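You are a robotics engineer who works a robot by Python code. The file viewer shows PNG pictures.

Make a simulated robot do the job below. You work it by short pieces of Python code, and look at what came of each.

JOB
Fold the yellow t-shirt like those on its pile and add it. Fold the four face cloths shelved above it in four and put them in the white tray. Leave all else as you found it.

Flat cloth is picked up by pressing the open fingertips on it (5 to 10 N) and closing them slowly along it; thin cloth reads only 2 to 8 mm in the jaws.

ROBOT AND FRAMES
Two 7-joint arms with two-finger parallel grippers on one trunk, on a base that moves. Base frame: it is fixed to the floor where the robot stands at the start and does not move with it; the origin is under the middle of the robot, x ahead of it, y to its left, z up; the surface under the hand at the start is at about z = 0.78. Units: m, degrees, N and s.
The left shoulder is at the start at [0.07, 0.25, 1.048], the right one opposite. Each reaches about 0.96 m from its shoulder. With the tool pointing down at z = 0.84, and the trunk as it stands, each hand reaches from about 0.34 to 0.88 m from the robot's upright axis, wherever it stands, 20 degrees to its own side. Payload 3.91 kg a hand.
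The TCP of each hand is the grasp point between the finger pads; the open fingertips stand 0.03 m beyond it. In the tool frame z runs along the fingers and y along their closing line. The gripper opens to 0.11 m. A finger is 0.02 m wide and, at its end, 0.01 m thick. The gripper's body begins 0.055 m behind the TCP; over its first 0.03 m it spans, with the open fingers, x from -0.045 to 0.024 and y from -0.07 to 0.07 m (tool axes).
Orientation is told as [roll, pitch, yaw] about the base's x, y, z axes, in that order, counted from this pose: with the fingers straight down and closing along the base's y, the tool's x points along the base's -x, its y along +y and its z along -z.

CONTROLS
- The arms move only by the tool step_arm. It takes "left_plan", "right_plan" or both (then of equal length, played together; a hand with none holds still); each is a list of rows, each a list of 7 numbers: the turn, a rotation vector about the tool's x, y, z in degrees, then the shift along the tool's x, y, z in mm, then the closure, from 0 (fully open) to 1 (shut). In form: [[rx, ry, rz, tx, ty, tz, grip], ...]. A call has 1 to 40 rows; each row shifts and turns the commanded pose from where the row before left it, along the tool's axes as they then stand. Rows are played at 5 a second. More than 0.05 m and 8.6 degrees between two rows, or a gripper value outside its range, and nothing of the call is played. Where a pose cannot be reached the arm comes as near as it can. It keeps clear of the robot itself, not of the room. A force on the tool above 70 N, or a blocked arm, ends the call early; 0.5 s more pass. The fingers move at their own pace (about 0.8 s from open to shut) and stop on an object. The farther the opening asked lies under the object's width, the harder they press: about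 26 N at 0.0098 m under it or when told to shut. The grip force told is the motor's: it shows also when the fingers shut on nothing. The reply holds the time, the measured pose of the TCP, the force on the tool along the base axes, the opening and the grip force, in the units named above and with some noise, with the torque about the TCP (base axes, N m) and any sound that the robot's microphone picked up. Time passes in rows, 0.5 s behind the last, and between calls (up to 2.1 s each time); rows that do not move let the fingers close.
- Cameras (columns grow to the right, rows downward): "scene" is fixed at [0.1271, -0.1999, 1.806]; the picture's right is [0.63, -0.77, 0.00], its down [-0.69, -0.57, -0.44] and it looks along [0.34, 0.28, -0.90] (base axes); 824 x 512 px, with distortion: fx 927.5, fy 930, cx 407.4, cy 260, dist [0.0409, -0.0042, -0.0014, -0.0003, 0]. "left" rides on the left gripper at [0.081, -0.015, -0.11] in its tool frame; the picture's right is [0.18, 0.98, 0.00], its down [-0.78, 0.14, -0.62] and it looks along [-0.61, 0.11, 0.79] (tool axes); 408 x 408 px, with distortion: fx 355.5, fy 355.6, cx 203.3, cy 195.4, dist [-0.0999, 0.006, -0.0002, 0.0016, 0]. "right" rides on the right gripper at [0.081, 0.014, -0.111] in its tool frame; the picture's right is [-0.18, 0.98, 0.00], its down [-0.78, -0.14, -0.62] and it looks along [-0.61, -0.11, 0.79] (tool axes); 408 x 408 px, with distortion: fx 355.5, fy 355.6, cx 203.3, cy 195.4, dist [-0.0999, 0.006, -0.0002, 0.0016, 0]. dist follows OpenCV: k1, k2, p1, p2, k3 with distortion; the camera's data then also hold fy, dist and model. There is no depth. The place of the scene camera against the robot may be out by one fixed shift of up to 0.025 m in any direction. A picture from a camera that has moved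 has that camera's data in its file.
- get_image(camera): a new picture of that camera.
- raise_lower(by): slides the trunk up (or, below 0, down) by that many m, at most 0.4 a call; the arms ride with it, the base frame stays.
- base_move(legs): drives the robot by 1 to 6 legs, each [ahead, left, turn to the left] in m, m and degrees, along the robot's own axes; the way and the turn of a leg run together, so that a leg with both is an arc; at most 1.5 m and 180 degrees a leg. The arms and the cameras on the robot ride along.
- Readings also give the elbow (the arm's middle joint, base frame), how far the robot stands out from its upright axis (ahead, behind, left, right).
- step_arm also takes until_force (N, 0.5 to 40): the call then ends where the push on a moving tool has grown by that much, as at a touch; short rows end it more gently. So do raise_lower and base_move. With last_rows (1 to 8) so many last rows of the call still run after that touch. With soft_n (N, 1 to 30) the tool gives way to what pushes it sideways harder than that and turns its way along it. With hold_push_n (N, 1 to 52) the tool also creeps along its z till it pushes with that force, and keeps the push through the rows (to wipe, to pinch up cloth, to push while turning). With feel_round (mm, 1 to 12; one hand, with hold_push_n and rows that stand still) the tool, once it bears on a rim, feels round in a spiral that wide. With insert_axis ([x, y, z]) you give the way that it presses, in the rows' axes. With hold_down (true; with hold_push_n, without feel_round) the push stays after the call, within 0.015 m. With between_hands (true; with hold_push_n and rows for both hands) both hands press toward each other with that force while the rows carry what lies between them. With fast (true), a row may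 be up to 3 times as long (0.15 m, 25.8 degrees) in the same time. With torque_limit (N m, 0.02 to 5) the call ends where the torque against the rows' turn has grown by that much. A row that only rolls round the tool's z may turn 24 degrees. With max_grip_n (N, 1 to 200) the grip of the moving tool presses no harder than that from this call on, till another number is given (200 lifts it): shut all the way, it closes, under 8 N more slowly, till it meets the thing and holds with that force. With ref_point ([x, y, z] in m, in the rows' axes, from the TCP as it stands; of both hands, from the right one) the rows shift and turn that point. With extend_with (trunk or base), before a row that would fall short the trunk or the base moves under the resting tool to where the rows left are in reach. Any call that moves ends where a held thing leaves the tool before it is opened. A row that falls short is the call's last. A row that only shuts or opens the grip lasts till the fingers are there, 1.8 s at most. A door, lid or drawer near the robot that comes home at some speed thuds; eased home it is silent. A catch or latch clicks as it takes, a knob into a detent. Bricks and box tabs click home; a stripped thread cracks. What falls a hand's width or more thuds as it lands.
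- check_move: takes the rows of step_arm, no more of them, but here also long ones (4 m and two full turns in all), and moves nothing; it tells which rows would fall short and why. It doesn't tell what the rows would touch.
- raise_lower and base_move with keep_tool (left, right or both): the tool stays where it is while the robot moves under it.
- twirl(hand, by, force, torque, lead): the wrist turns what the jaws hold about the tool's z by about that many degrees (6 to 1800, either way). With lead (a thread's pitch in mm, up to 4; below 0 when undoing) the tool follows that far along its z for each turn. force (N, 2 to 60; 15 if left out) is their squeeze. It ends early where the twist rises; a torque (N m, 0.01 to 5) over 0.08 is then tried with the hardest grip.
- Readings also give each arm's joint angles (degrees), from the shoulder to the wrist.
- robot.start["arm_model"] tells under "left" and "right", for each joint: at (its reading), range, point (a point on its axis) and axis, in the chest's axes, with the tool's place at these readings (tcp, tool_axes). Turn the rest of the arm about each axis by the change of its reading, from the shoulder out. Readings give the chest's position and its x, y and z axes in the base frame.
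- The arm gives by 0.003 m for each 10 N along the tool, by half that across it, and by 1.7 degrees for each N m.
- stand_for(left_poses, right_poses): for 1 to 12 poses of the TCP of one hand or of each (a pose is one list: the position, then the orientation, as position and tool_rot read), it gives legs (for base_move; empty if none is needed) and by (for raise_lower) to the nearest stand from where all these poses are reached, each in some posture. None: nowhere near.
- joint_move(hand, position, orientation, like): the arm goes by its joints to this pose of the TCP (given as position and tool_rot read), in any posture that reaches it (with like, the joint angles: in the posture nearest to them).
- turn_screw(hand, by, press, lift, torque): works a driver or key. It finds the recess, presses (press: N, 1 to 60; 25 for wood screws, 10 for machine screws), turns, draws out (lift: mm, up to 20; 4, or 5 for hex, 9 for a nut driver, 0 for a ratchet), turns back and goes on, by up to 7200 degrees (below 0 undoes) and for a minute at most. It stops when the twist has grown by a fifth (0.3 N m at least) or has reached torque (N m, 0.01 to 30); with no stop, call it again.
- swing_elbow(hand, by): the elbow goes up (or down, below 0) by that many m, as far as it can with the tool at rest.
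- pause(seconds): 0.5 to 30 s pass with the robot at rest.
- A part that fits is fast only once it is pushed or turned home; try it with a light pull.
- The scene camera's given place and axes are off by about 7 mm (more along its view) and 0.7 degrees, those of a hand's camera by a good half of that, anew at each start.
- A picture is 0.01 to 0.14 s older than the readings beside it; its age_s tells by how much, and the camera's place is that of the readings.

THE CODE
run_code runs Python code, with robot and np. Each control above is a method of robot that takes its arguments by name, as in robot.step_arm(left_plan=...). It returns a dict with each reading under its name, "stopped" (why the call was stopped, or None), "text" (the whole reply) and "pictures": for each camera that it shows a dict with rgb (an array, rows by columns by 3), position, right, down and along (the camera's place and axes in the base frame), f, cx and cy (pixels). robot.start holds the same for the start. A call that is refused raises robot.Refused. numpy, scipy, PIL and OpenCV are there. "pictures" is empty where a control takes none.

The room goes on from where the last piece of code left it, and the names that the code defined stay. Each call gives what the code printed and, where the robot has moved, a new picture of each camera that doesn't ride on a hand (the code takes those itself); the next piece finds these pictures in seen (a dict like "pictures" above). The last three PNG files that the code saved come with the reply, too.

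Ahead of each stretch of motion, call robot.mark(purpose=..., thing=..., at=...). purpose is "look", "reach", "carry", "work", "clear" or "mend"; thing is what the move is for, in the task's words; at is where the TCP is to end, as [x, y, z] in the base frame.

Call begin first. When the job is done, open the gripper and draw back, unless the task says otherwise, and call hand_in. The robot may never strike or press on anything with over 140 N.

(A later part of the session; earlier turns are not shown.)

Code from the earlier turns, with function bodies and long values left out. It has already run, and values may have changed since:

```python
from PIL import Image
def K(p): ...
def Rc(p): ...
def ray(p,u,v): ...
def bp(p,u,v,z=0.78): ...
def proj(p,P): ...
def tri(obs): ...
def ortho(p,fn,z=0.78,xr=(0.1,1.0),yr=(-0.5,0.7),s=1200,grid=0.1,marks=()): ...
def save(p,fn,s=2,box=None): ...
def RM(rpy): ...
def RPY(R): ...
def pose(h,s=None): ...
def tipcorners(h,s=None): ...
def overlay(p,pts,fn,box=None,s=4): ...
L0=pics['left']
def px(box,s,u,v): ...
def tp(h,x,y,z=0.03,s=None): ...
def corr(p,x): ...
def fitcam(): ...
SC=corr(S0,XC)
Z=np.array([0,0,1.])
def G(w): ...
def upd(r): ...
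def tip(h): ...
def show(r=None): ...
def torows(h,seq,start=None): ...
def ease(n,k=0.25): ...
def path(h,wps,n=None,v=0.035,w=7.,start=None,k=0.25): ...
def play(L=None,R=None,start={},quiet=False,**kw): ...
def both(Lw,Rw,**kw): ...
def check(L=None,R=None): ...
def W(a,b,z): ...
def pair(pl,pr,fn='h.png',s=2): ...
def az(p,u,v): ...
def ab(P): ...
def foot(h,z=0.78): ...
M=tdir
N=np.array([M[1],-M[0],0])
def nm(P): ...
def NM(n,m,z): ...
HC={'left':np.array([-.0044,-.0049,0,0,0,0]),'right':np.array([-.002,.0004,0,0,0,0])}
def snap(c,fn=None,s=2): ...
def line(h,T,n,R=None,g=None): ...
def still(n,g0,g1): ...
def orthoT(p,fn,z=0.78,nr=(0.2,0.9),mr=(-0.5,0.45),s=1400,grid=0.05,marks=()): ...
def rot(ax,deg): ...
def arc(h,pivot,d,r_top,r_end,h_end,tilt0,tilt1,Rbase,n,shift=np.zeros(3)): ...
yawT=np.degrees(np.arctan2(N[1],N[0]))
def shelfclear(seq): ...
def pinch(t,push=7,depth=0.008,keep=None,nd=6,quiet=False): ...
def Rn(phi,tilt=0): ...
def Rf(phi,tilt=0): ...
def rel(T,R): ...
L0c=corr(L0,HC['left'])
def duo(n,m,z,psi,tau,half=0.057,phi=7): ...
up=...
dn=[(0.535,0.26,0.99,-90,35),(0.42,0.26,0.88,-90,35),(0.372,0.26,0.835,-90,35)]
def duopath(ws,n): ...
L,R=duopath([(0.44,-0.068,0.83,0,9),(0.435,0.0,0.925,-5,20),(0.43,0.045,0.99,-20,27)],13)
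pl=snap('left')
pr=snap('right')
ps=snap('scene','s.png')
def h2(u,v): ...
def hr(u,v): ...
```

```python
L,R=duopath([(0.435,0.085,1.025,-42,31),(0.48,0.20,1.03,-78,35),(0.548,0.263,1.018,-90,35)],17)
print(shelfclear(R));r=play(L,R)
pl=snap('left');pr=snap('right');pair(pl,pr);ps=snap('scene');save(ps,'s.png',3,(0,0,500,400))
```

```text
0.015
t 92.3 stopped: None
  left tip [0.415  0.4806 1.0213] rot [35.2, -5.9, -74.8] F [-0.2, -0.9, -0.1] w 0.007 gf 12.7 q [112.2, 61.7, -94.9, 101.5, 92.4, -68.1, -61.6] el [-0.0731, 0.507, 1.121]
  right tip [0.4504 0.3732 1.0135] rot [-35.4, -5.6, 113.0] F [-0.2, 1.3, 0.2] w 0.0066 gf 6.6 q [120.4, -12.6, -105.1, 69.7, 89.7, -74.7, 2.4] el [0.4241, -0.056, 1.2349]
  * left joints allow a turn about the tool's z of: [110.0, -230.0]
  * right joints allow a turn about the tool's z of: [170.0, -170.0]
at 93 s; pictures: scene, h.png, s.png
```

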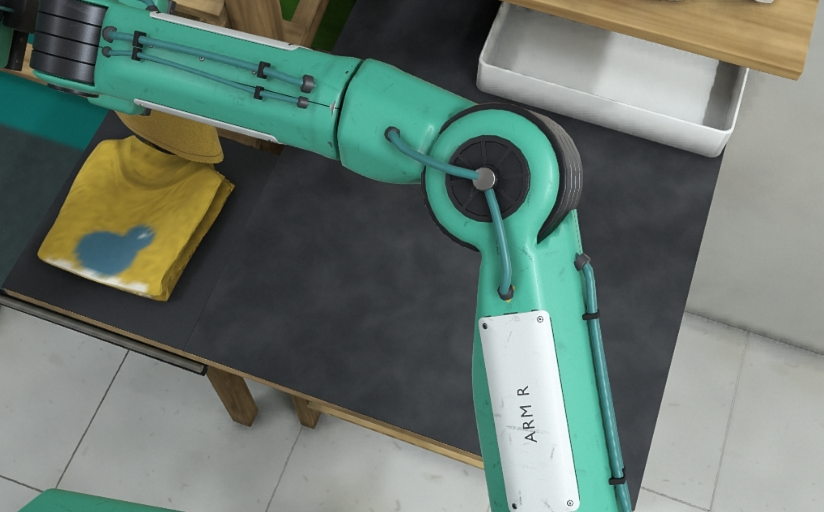

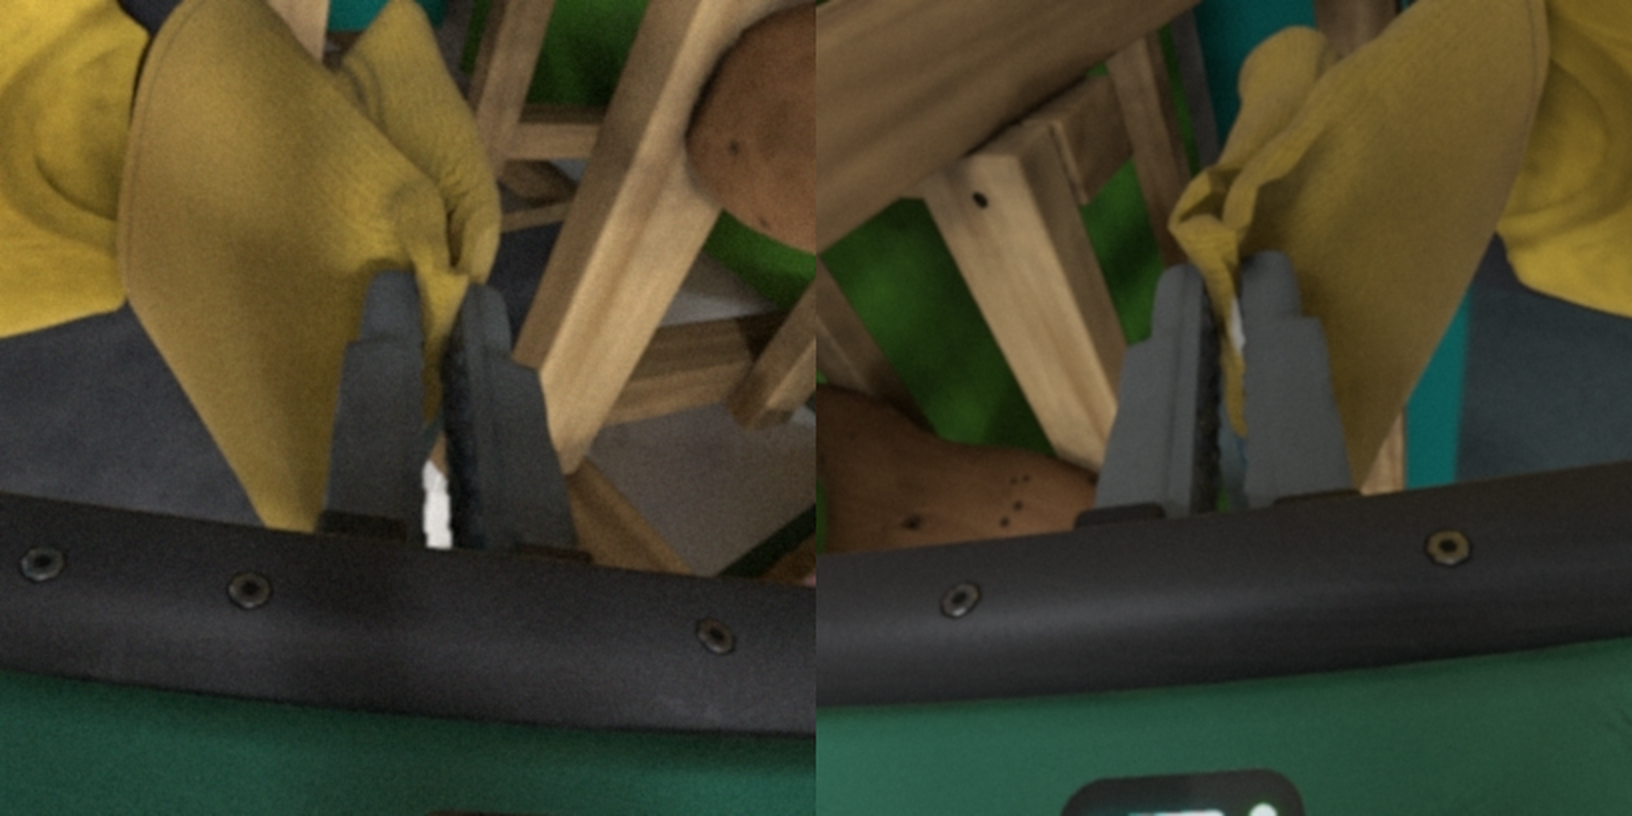

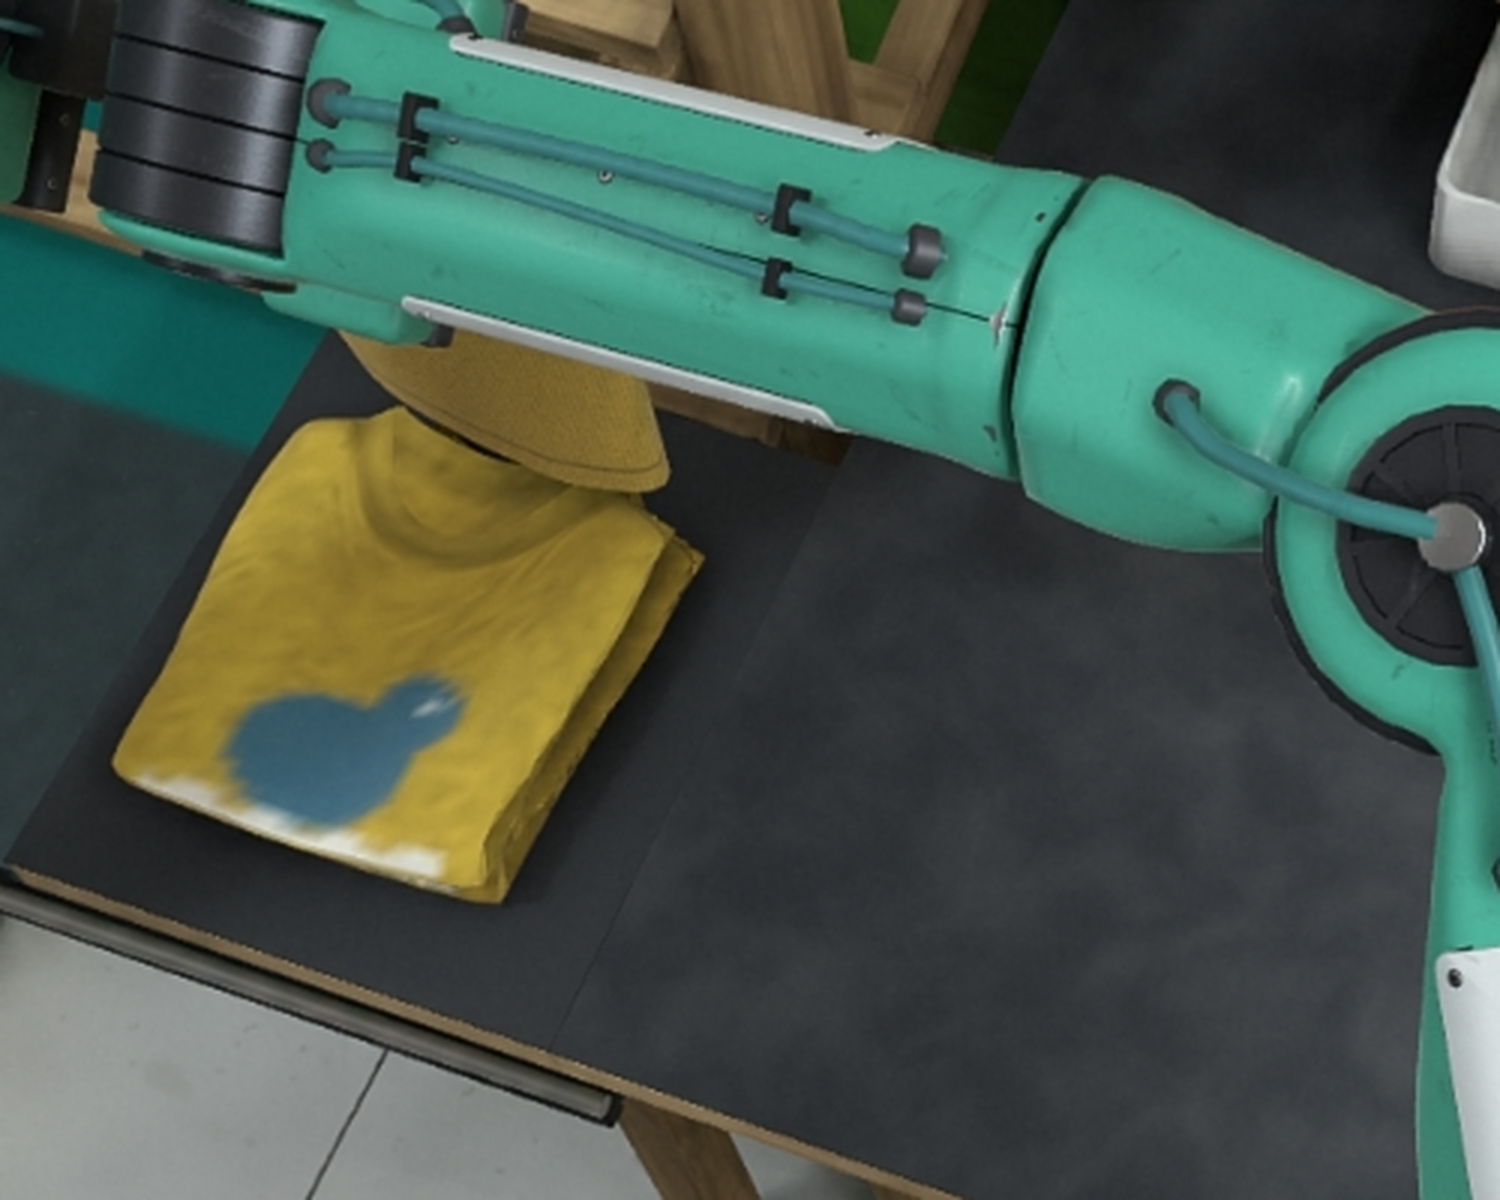

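```python
print([nm(bp(ps,u/3,v/3,0.825)).tolist() for u,v in[(345,345),(420,415),(510,460),(600,488),(668,480)]])
L,R=duopath([(0.532,0.263,0.995,-90,35),(0.48,0.262,0.965,-90,35),(0.425,0.262,0.915,-90,34),(0.395,0.262,0.868,-90,32),(0.384,0.262,0.834,-90,30)],20)
c=robot.check_move(left_plan=torows('left',L),right_plan=torows('right',R))['text'];print(c)
if 'every row' in c:
    r=play(L,R)
    pl=snap('left');pr=snap('right');pair(pl,pr);ps=snap('scene');save(ps,'s.png',4,(0,80,330,350))
```

```text
[[0.56, 0.337, 0.825], [0.539, 0.292, 0.825], [0.532, 0.248, 0.825], [0.532, 0.208, 0.825], [0.545, 0.183, 0.825]]
every row is in reach
t 98.5 stopped: None
  left tip [0.26   0.4267 0.8382] rot [30.3, -5.9, -74.9] F [0.2, -1.3, 0.9] w 0.007 gf 12.8 q [97.7, 84.6, -100.9, 129.3, 76.7, -58.1, -55.4] el [-0.217, 0.484, 1.0489]
  right tip [0.2977 0.317  0.8311] rot [-30.2, -5.8, 112.3] F [-0.2, 2.4, 2.5] w 0.0068 gf 7.8 q [110.6, -19.2, -109.0, 90.4, 79.5, -73.8, 32.7] el [0.4149, -0.0111, 1.17]
  * left joints allow a turn about the tool's z of: [110.0, -220.0]
  * right joints allow a turn about the tool's z of: [170.0, -160.0]
at 99 s; pictures: scene, h.png, s.png
```

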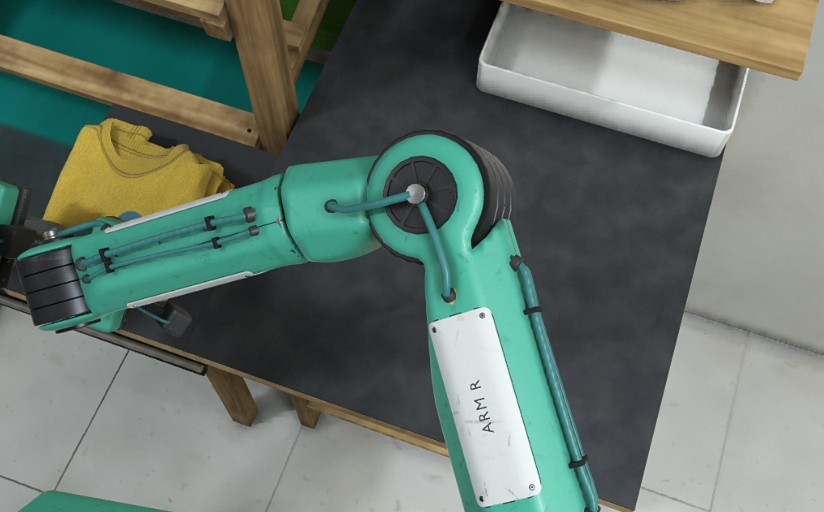

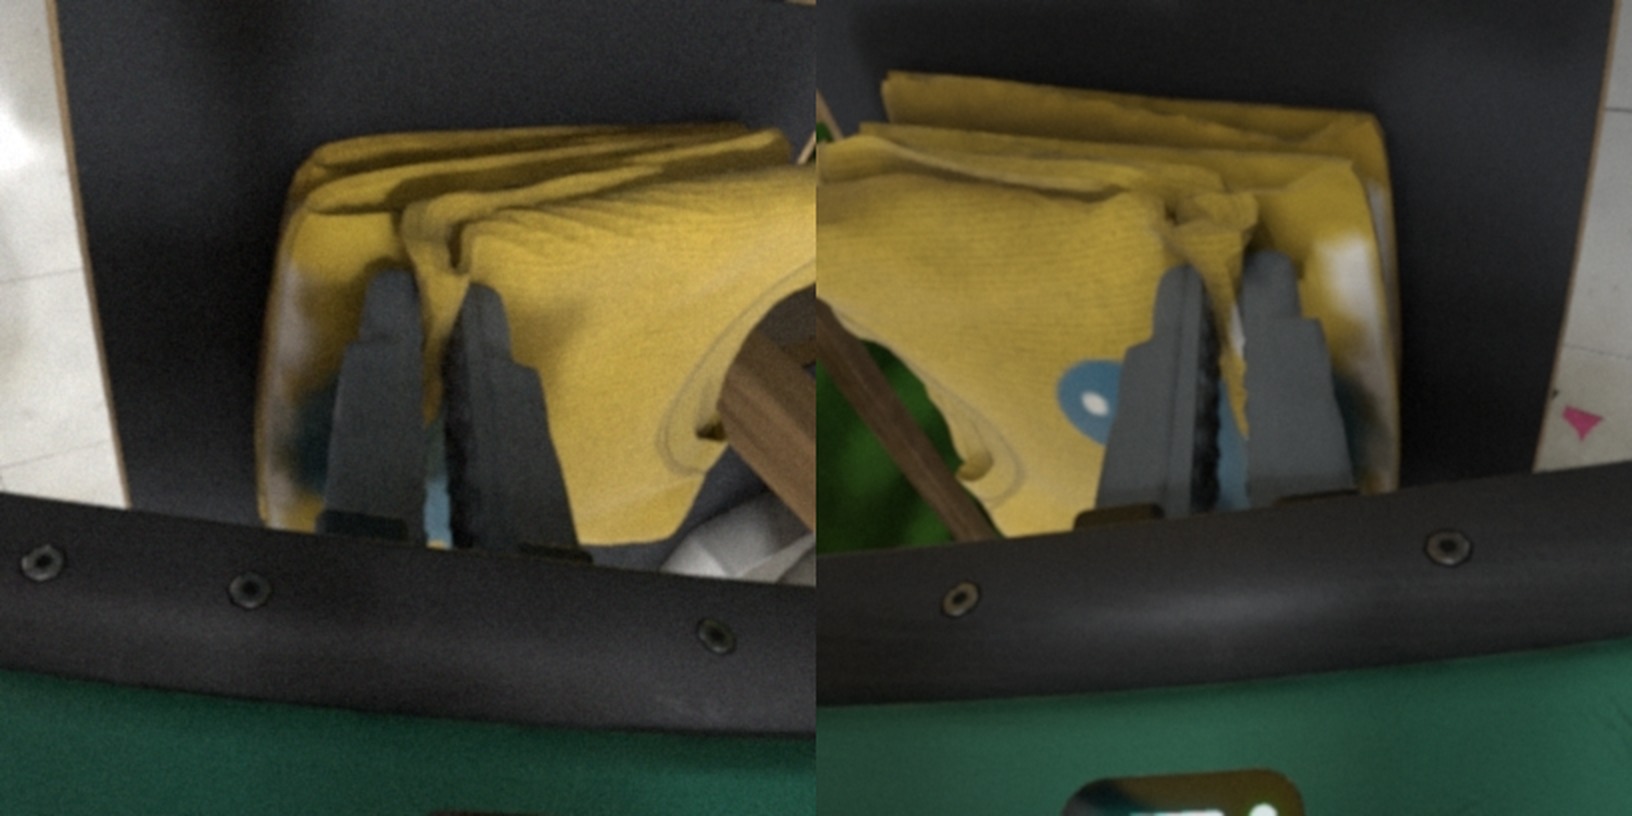

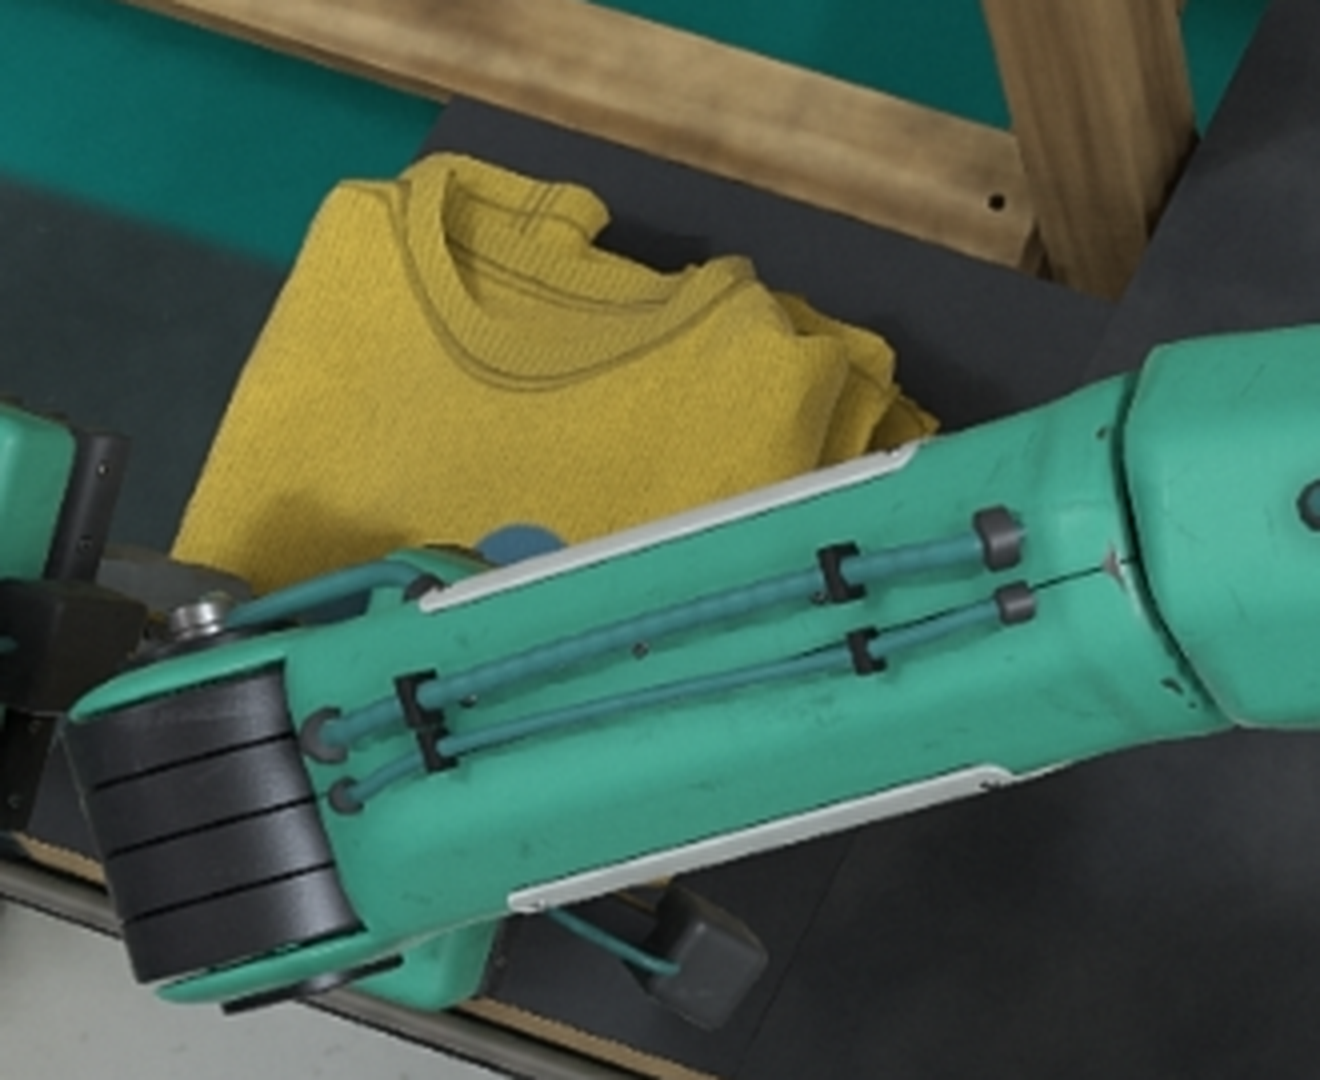

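```python
def Rfw(t,yaw=0): return rot(Z,yaw)@rot(M,-t)@RM([0,0,yawT])   # camera toward robot, fingers tipped forward by t
TL,Rl=tip('left');TR,Rr=tip('right')
def rel2(T,R): return [(T-0.006*N+[0,0,.003],R,1.),(T-0.009*N+[0,0,.006],R,G(0.018)),(T-0.009*N+[0,0,.007]-0.006*R[:,2],R,G(0.026)),(T-0.009*N+[0,0,.007]-0.02*R[:,2],R,G(0.028))]
L=rel2(TL,Rl);R=rel2(TR,Rr)
Lw=[(NM(0.345,0.30,0.90),None,G(0.05)),(NM(0.37,0.17,1.08),rot(Z,-45)@Rfw(15),G(0.08)),(NM(0.46,0.0,1.27),Rfw(30,-8),0.)]
Rw=[(NM(0.345,0.17,0.895),None,G(0.05)),(NM(0.37,-0.06,1.08),rot(Z,45)@Rfw(15),G(0.08)),(NM(0.46,-0.27,1.27),Rfw(30,8),0.)]
L2=path('left',Lw,n=24,start=L[-1]);R2=path('right',Rw,n=24,start=R[-1])
check(L+L2,R+R2)
print(max(np.linalg.norm(x[:3]) for x in torows('left',L+L2)+torows('right',R+R2)),max(np.linalg.norm(x[3:6]) for x in torows('left',L+L2)+torows('right',R+R2)))
```

```text
every row is in reach
6.157469562725641 36.17631205041042
at 99 s; pictures: scene
```

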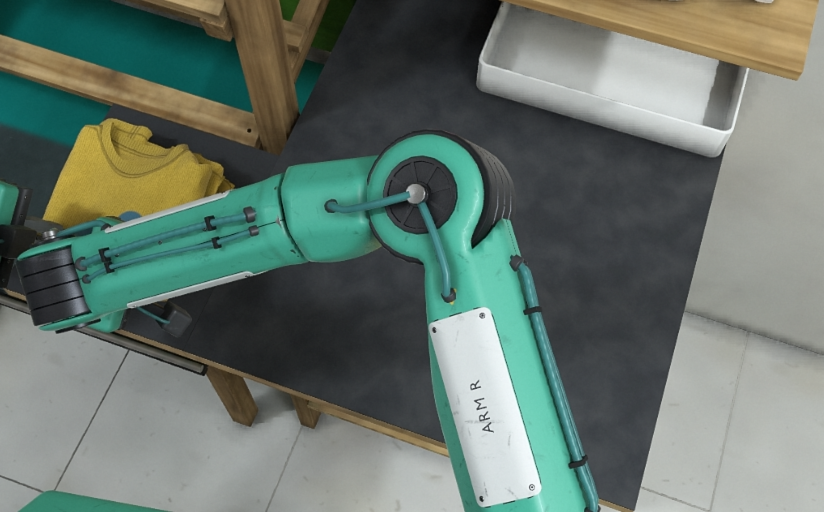

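```python
robot.mark(purpose='clear',thing='folded yellow t-shirt on its pile',at=NM(0.33,0.30,0.926).tolist())
r=play(L+L2[:5],R+R2[:5],quiet=True)
robot.mark(purpose='reach',thing='face cloths on the shelf',at=NM(0.445,-0.27,1.296).tolist())
r=play(L2[5:],R2[5:])
pl=snap('left');pr=snap('right');pair(pl,pr);ps=snap('scene');save(ps,'s.png',4,(0,80,330,350))
PL1,PR1=pl,pr
```

```text
t 107.0 stopped: None
  left tip [0.4351 0.1482 1.2704] rot [0.2, -30.1, 10.6] F [-0.6, 0.8, 0.4] w 0.1085 gf 0.0 q [139.9, 24.1, -88.7, 90.6, 113.1, -90.4, 51.3] el [0.0679, 0.36, 1.3299]
  right tip [ 0.5201 -0.1068  1.2709] rot [-0.2, -29.8, 27.1] F [0.0, -0.2, 0.3] w 0.1081 gf 0.1 q [144.7, 47.1, -87.9, 104.5, 111.0, -106.6, 63.3] el [0.473, -0.4739, 1.279]
  * left joints allow a turn about the tool's z of: [220.0, -140.0]
  * right joints allow a turn about the tool's z of: [110.0, -230.0]
at 107 s; pictures: scene, h.png, s.png
```

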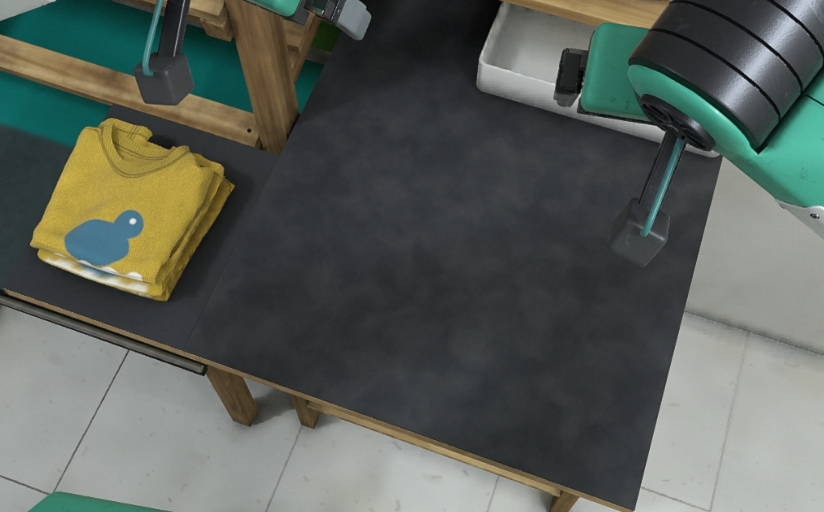

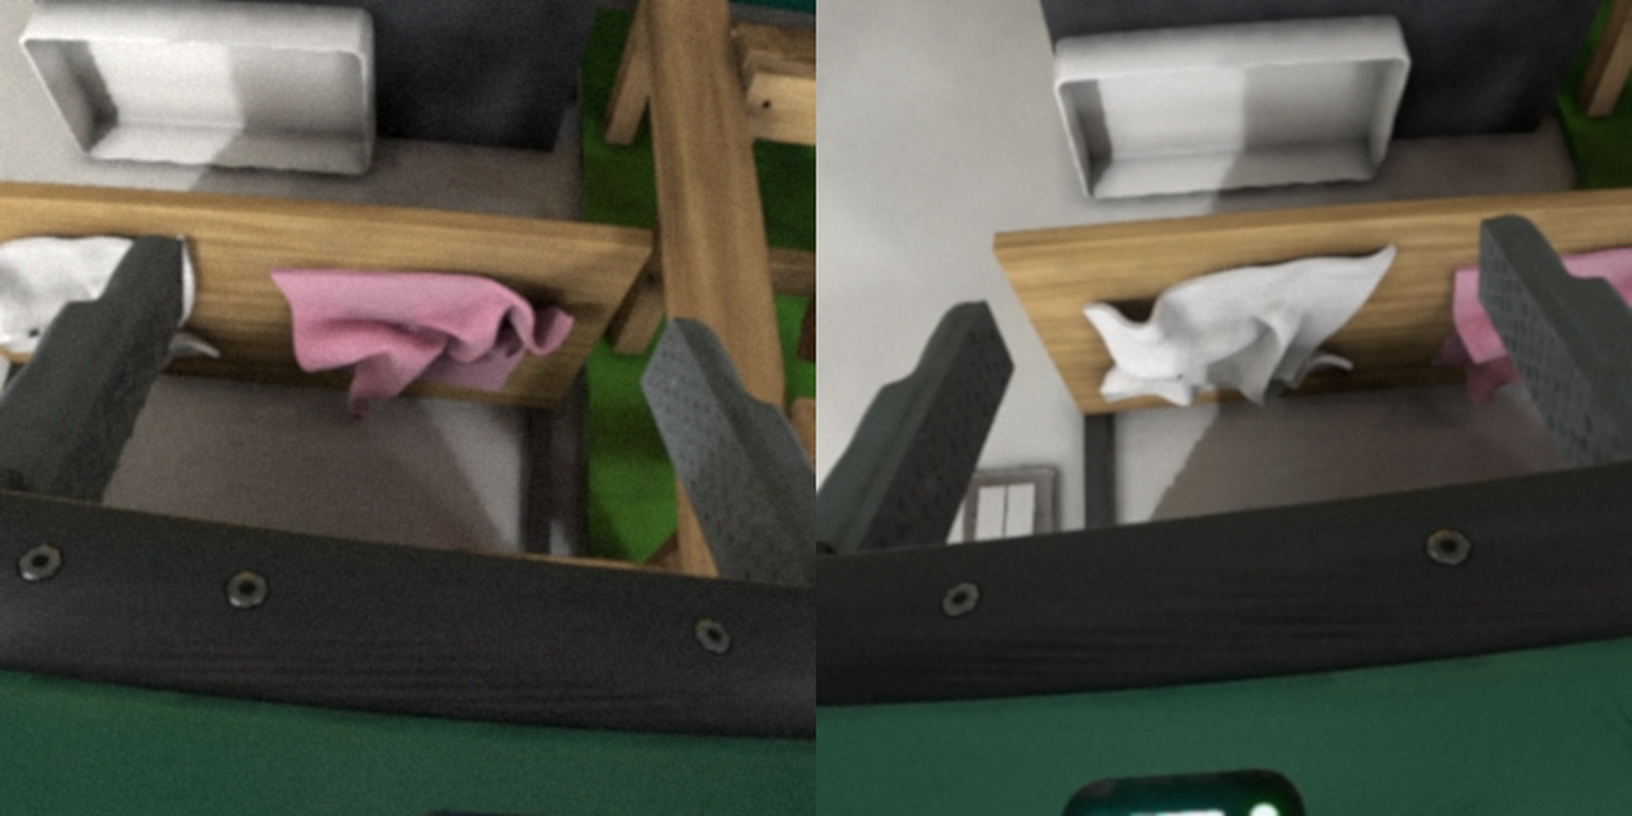

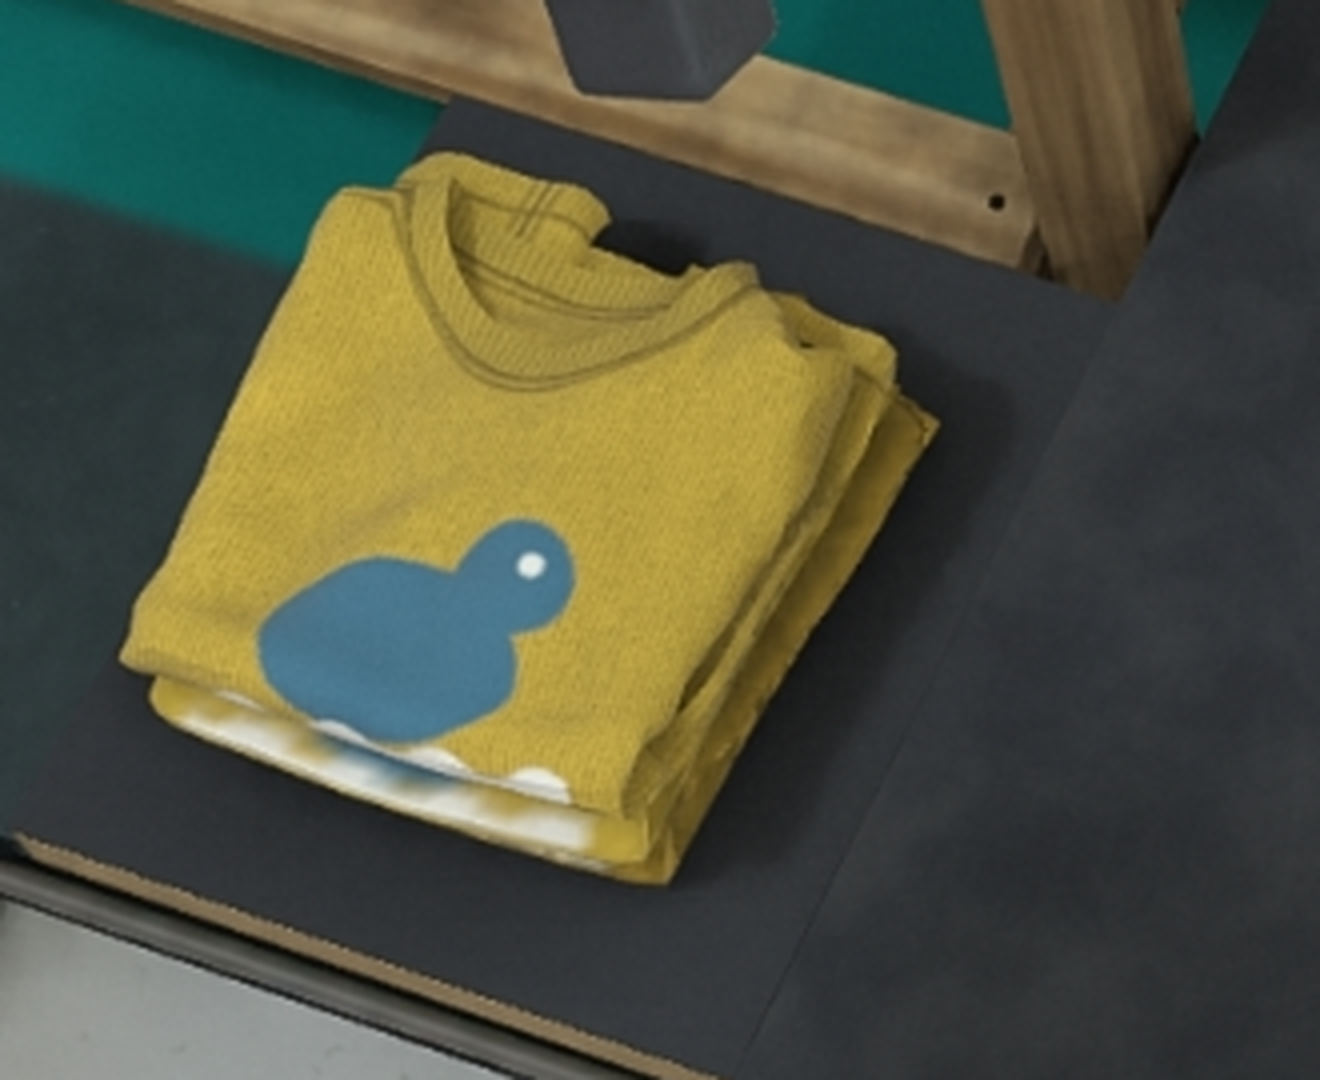

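```python
def up180(p,fn,box=(0,0,408,408),s=4,gam=1.0):
    a=(255*(p['rgb']/255.)**gam).astype(np.uint8)
    im=Image.fromarray(a).crop(box);im.resize((int(im.width*s),int(im.height*s)),Image.LANCZOS).rotate(180).save(fn)
up180(pl,'a.png',(60,80,408,300),4.5,0.8);up180(pr,'b.png',(60,80,408,300),4.5,0.8)
print('cams',nm(pl['position']),nm(pr['position']))
for nme,obs in [('shelf FR top',[(SC,*h2(1604,145)),(pr,*hr(994,250))]),('shelf FR bot',[(SC,*h2(1597,160)),(pr,*hr(995,234))]),
  ('pink corner',[(pl,*h2(272,269)),(pr,*hr(1456,270))]),('white corner',[(pl,*h2(182,236)),(pr,*hr(1394,245))]),('white corner2',[(pl,*h2(220,354)),(pr,*hr(1353,366))]),('pink top',[(pl,*h2(356,418)),(pr,*hr(1481,407))]),
  ('tray FR rim',[(SC,*h2(1462,266)),(pl,*h2(24,38)),(pr,*hr(1057,82))]),('tray FL rim',[(SC,*h2(960,122)),(pl,*h2(367,52)),(pr,*hr(1406,59))]),('tray BR rim',[(pl,*h2(88,157)),(pr,*hr(1090,196))]),('tray BL rim',[(pl,*h2(366,173)),(pr,*hr(1378,177))]),('table BL',[(pl,*h2(553,150)),(pr,*hr(1537,130))])]:
    X,e=tri(obs);print(nme,nm(X),np.round(e,4))
```

```text
cams [0.316 0.    1.348] [ 0.317 -0.277  1.353]
shelf FR top [ 0.66  -0.395  1.11 ] [0.0003 0.0003]
shelf FR bot [ 0.663 -0.397  1.096] [0.0007 0.0007]
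pink corner [ 0.72  -0.106  1.109] [0.004 0.004]
white corner [ 0.683 -0.156  1.111] [0.0029 0.0029]
white corner2 [ 0.826 -0.162  1.126] [0.0039 0.0039]
pink top [ 0.865 -0.053  1.156] [0.0039 0.0039]
tray FR rim [ 0.767 -0.388  0.856] [0.002  0.0071 0.0053]
tray FL rim [ 0.777 -0.073  0.847] [0.0021 0.0073 0.0066]
tray BR rim [ 0.921 -0.385  0.862] [0.0044 0.0044]
tray BL rim [ 0.919 -0.079  0.866] [0.0065 0.0065]
table BL [0.929 0.12  0.805] [0.0061 0.0061]
at 107 s; pictures: a.png, b.png
```

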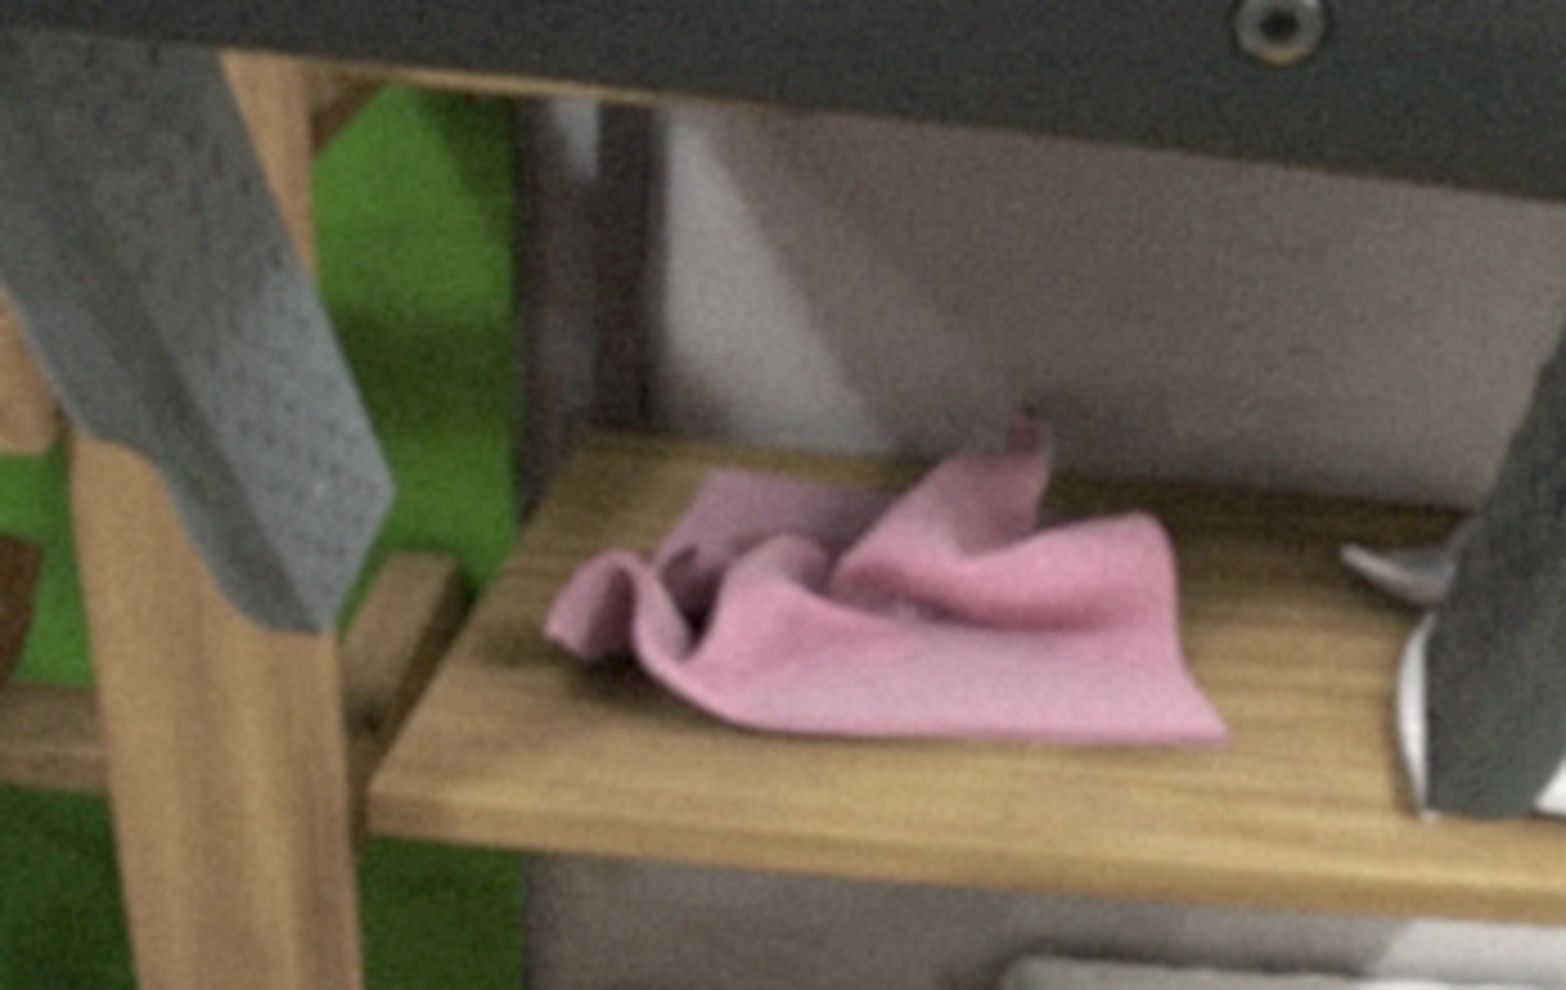

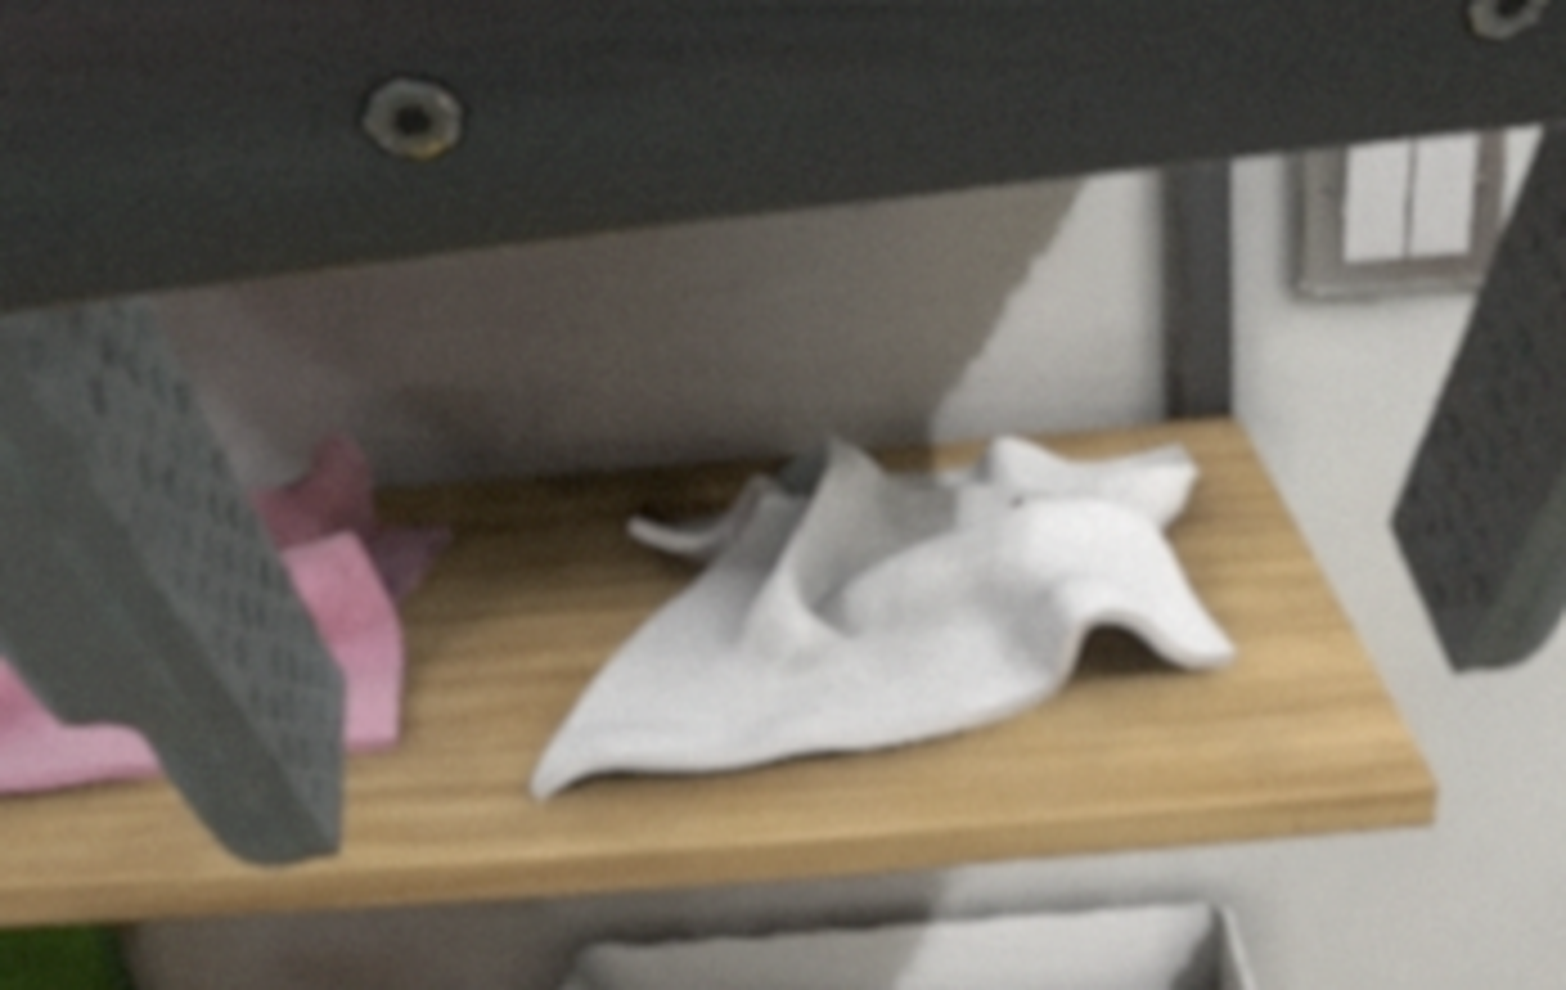

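```python
def onplane(p,u,v,axis,val):
    o,d=ray(p,u,v);return o+d*(val-o@axis)/(d@axis)
for uv in[(460,551),(560,559),(670,566)]: print([nm(onplane(pl,*h2(*uv),N,n)).tolist() for n in(0.66,0.72,0.78)])
print('shelf FL',nm(bp(pl,*h2(652,247),1.11)),'BL',nm(bp(pl,*h2(555,408),1.11)),'BR',nm(bp(pr,*hr(1085,414),1.11)))
print('post',[nm(onplane(pl,*h2(*uv),N,n)).tolist() for uv in[(655,150),(755,150),(680,540)] for n in (0.61,0.68)])
def crop2(p,u,v,box=(60,80,408,300),s=4.5): return (box[2]-u/s-.5,box[3]-v/s-.5)
for nme,p,uv in[('w FL',pr,(540,797)),('w FR',pr,(1232,660)),('w arch L',pr,(1060,692)),('w BL',pr,(630,520)),('w BR',pr,(1190,455)),('lilac BR',pr,(450,533)),('lilac BL',pl,(712,470)),('pink FR',pl,(1226,740)),('pink FL',pl,(545,630)),('pink flat',pl,(760,730))]:
    print(nme,nm(bp(p,*crop2(p,*uv),1.113)))
_=orthoT(pl,'a.png',z=1.113,nr=(0.6,1.05),mr=(-0.45,0.2),s=2000);_=orthoT(pr,'b.png',z=1.113,nr=(0.6,1.05),mr=(-0.45,0.2),s=2000)
```

```text
[[0.66, 0.024, 1.288], [0.72, 0.029, 1.278], [0.78, 0.033, 1.267]]
[[0.66, 0.073, 1.288], [0.72, 0.086, 1.278], [0.78, 0.098, 1.267]]
[[0.66, 0.127, 1.287], [0.72, 0.149, 1.277], [0.78, 0.171, 1.266]]
shelf FL [0.652 0.123 1.11 ] BL [0.91 0.12 1.11] BR [ 0.93  -0.394  1.11 ]
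post [[0.61, 0.113, 1.077], [0.68, 0.14, 1.013], [0.61, 0.169, 1.07], [0.68, 0.21, 1.003], [0.61, 0.113, 1.285], [0.68, 0.14, 1.27]]
w FL [ 0.685 -0.158  1.113]
w FR [ 0.728 -0.355  1.113]
w arch L [ 0.718 -0.303  1.113]
w BL [ 0.87  -0.155  1.113]
w BR [ 0.886 -0.37   1.113]
lilac BR [ 0.872 -0.084  1.113]
lilac BL [0.874 0.065 1.113]
pink FR [ 0.707 -0.104  1.113]
pink FL [0.739 0.098 1.113]
pink flat [0.693 0.028 1.113]
at 107 s; pictures: a.png, b.png
```

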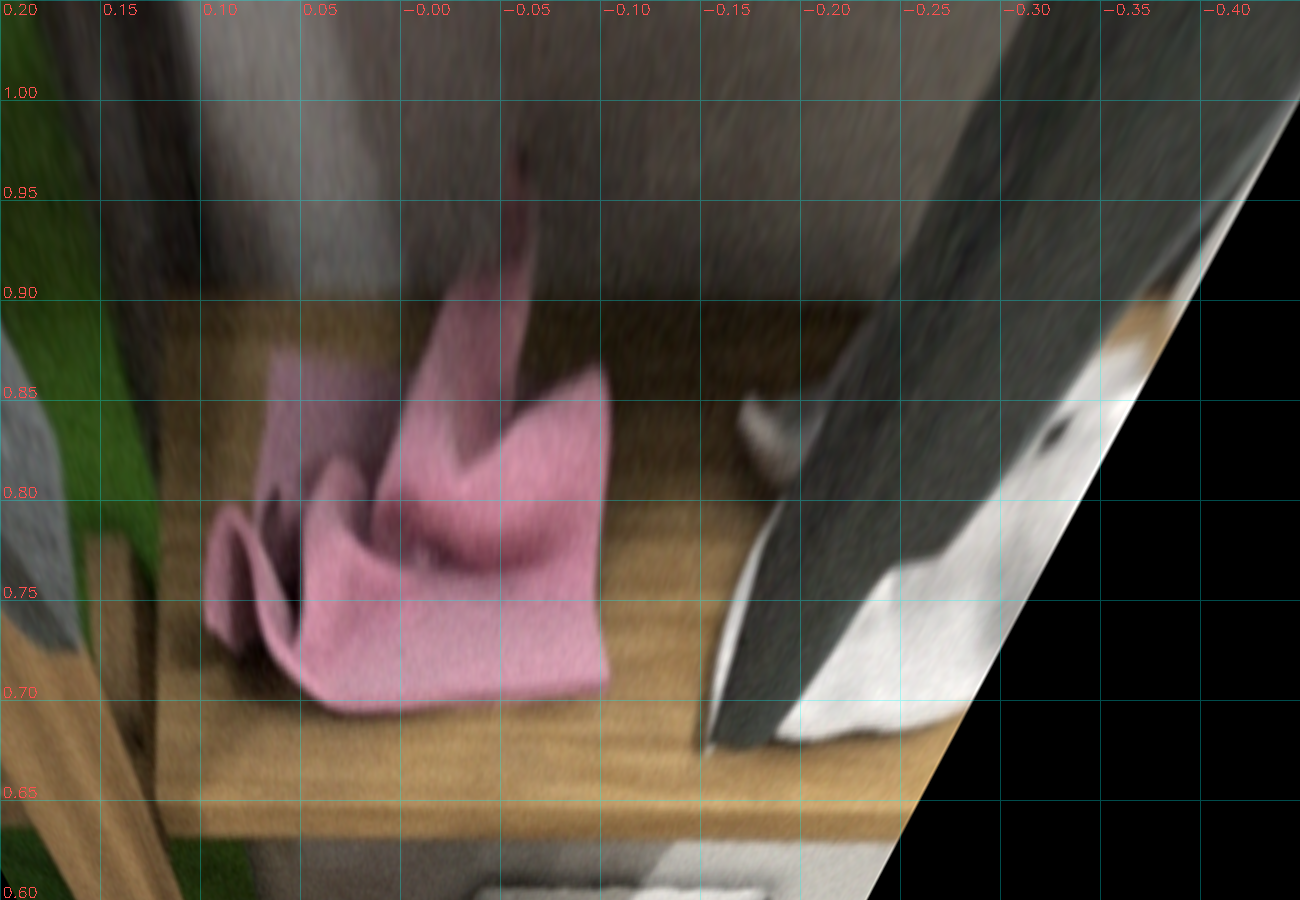

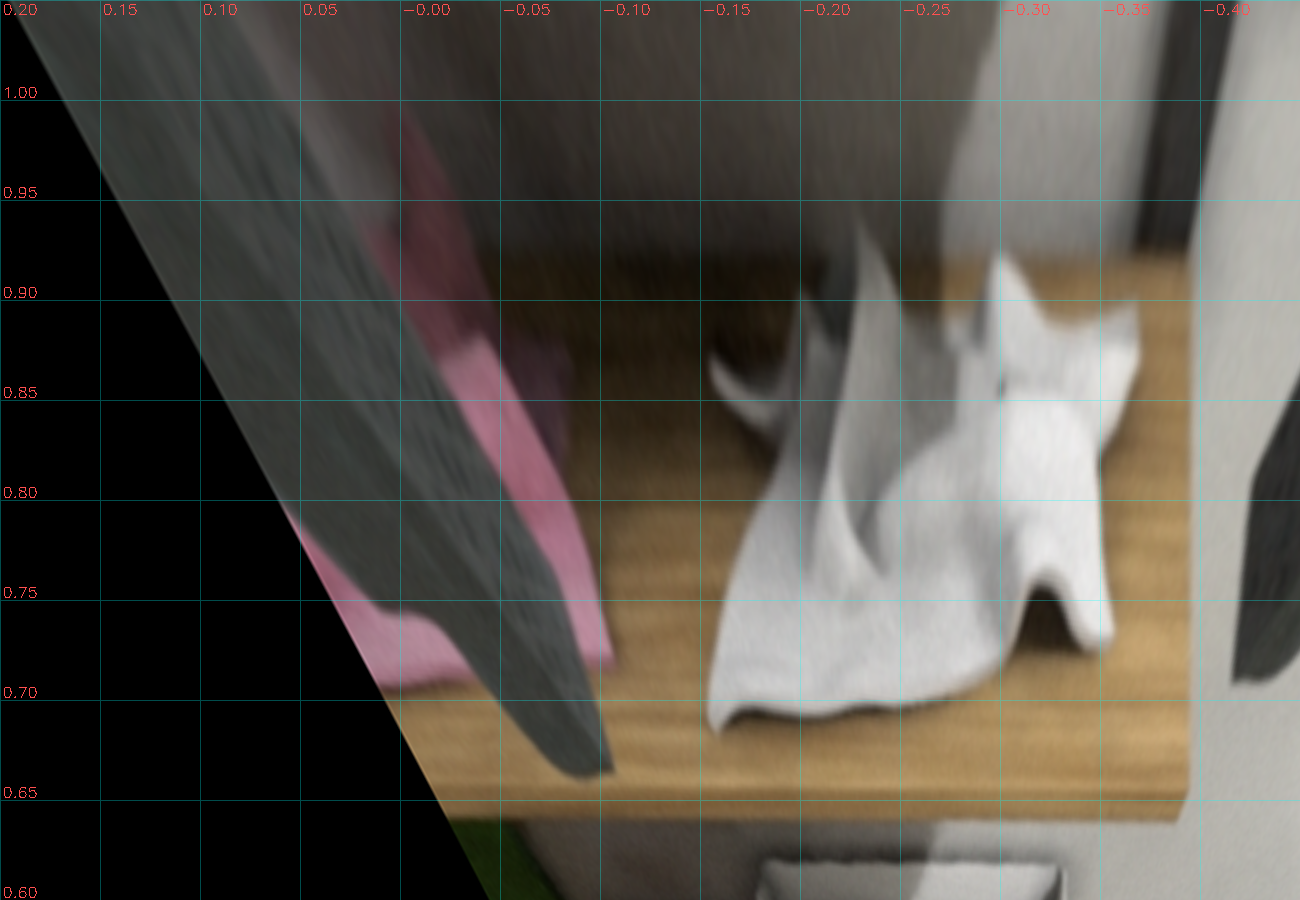

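```python
RSL=Rfw(55,-10);RSR=Rfw(55,10)
robot.mark(purpose='reach',thing='top white face cloth: front corners',at=NM(0.72,-0.328,1.135).tolist())
L,R=both([(NM(0.56,-0.12,1.21),Rfw(46,-10),G(0.06)),(NM(0.665,-0.172,1.155),RSL,G(0.04))],[(NM(0.58,-0.315,1.21),Rfw(46,10),G(0.07)),(NM(0.69,-0.335,1.155),RSR,G(0.05))],v=0.028)
c=robot.check_move(left_plan=torows('left',L),right_plan=torows('right',R))['text'];print(c,len(L))
if 'every row' in c:
    r=play(L,R)
    pl=snap('left');pr=snap('right');up180(pl,'a.png',(0,0,408,300),3.5,0.9);up180(pr,'b.png',(0,0,408,300),3.5,0.9)
```

```text
every row is in reach 14
t 110.3 stopped: None
  left tip [0.6861 0.0525 1.1543] rot [-0.3, -54.6, 9.5] F [-1.1, 0.9, 0.6] w 0.0398 gf 0.1 q [127.1, 0.4, -101.8, 78.1, 79.7, -58.4, 67.3] el [0.2198, 0.2621, 1.283]
  right tip [ 0.7621 -0.0959  1.1554] rot [0.2, -54.8, 28.5] F [-0.2, -0.2, 0.6] w 0.0502 gf 0.0 q [124.5, 61.0, -96.3, 106.4, 71.7, -71.1, 50.4] el [0.5121, -0.5221, 1.1631]
  * left joints allow a turn about the tool's z of: [240.0, -110.0]
  * right joints allow a turn about the tool's z of: [120.0, -220.0]
at 110 s; pictures: scene, a.png, b.png
```

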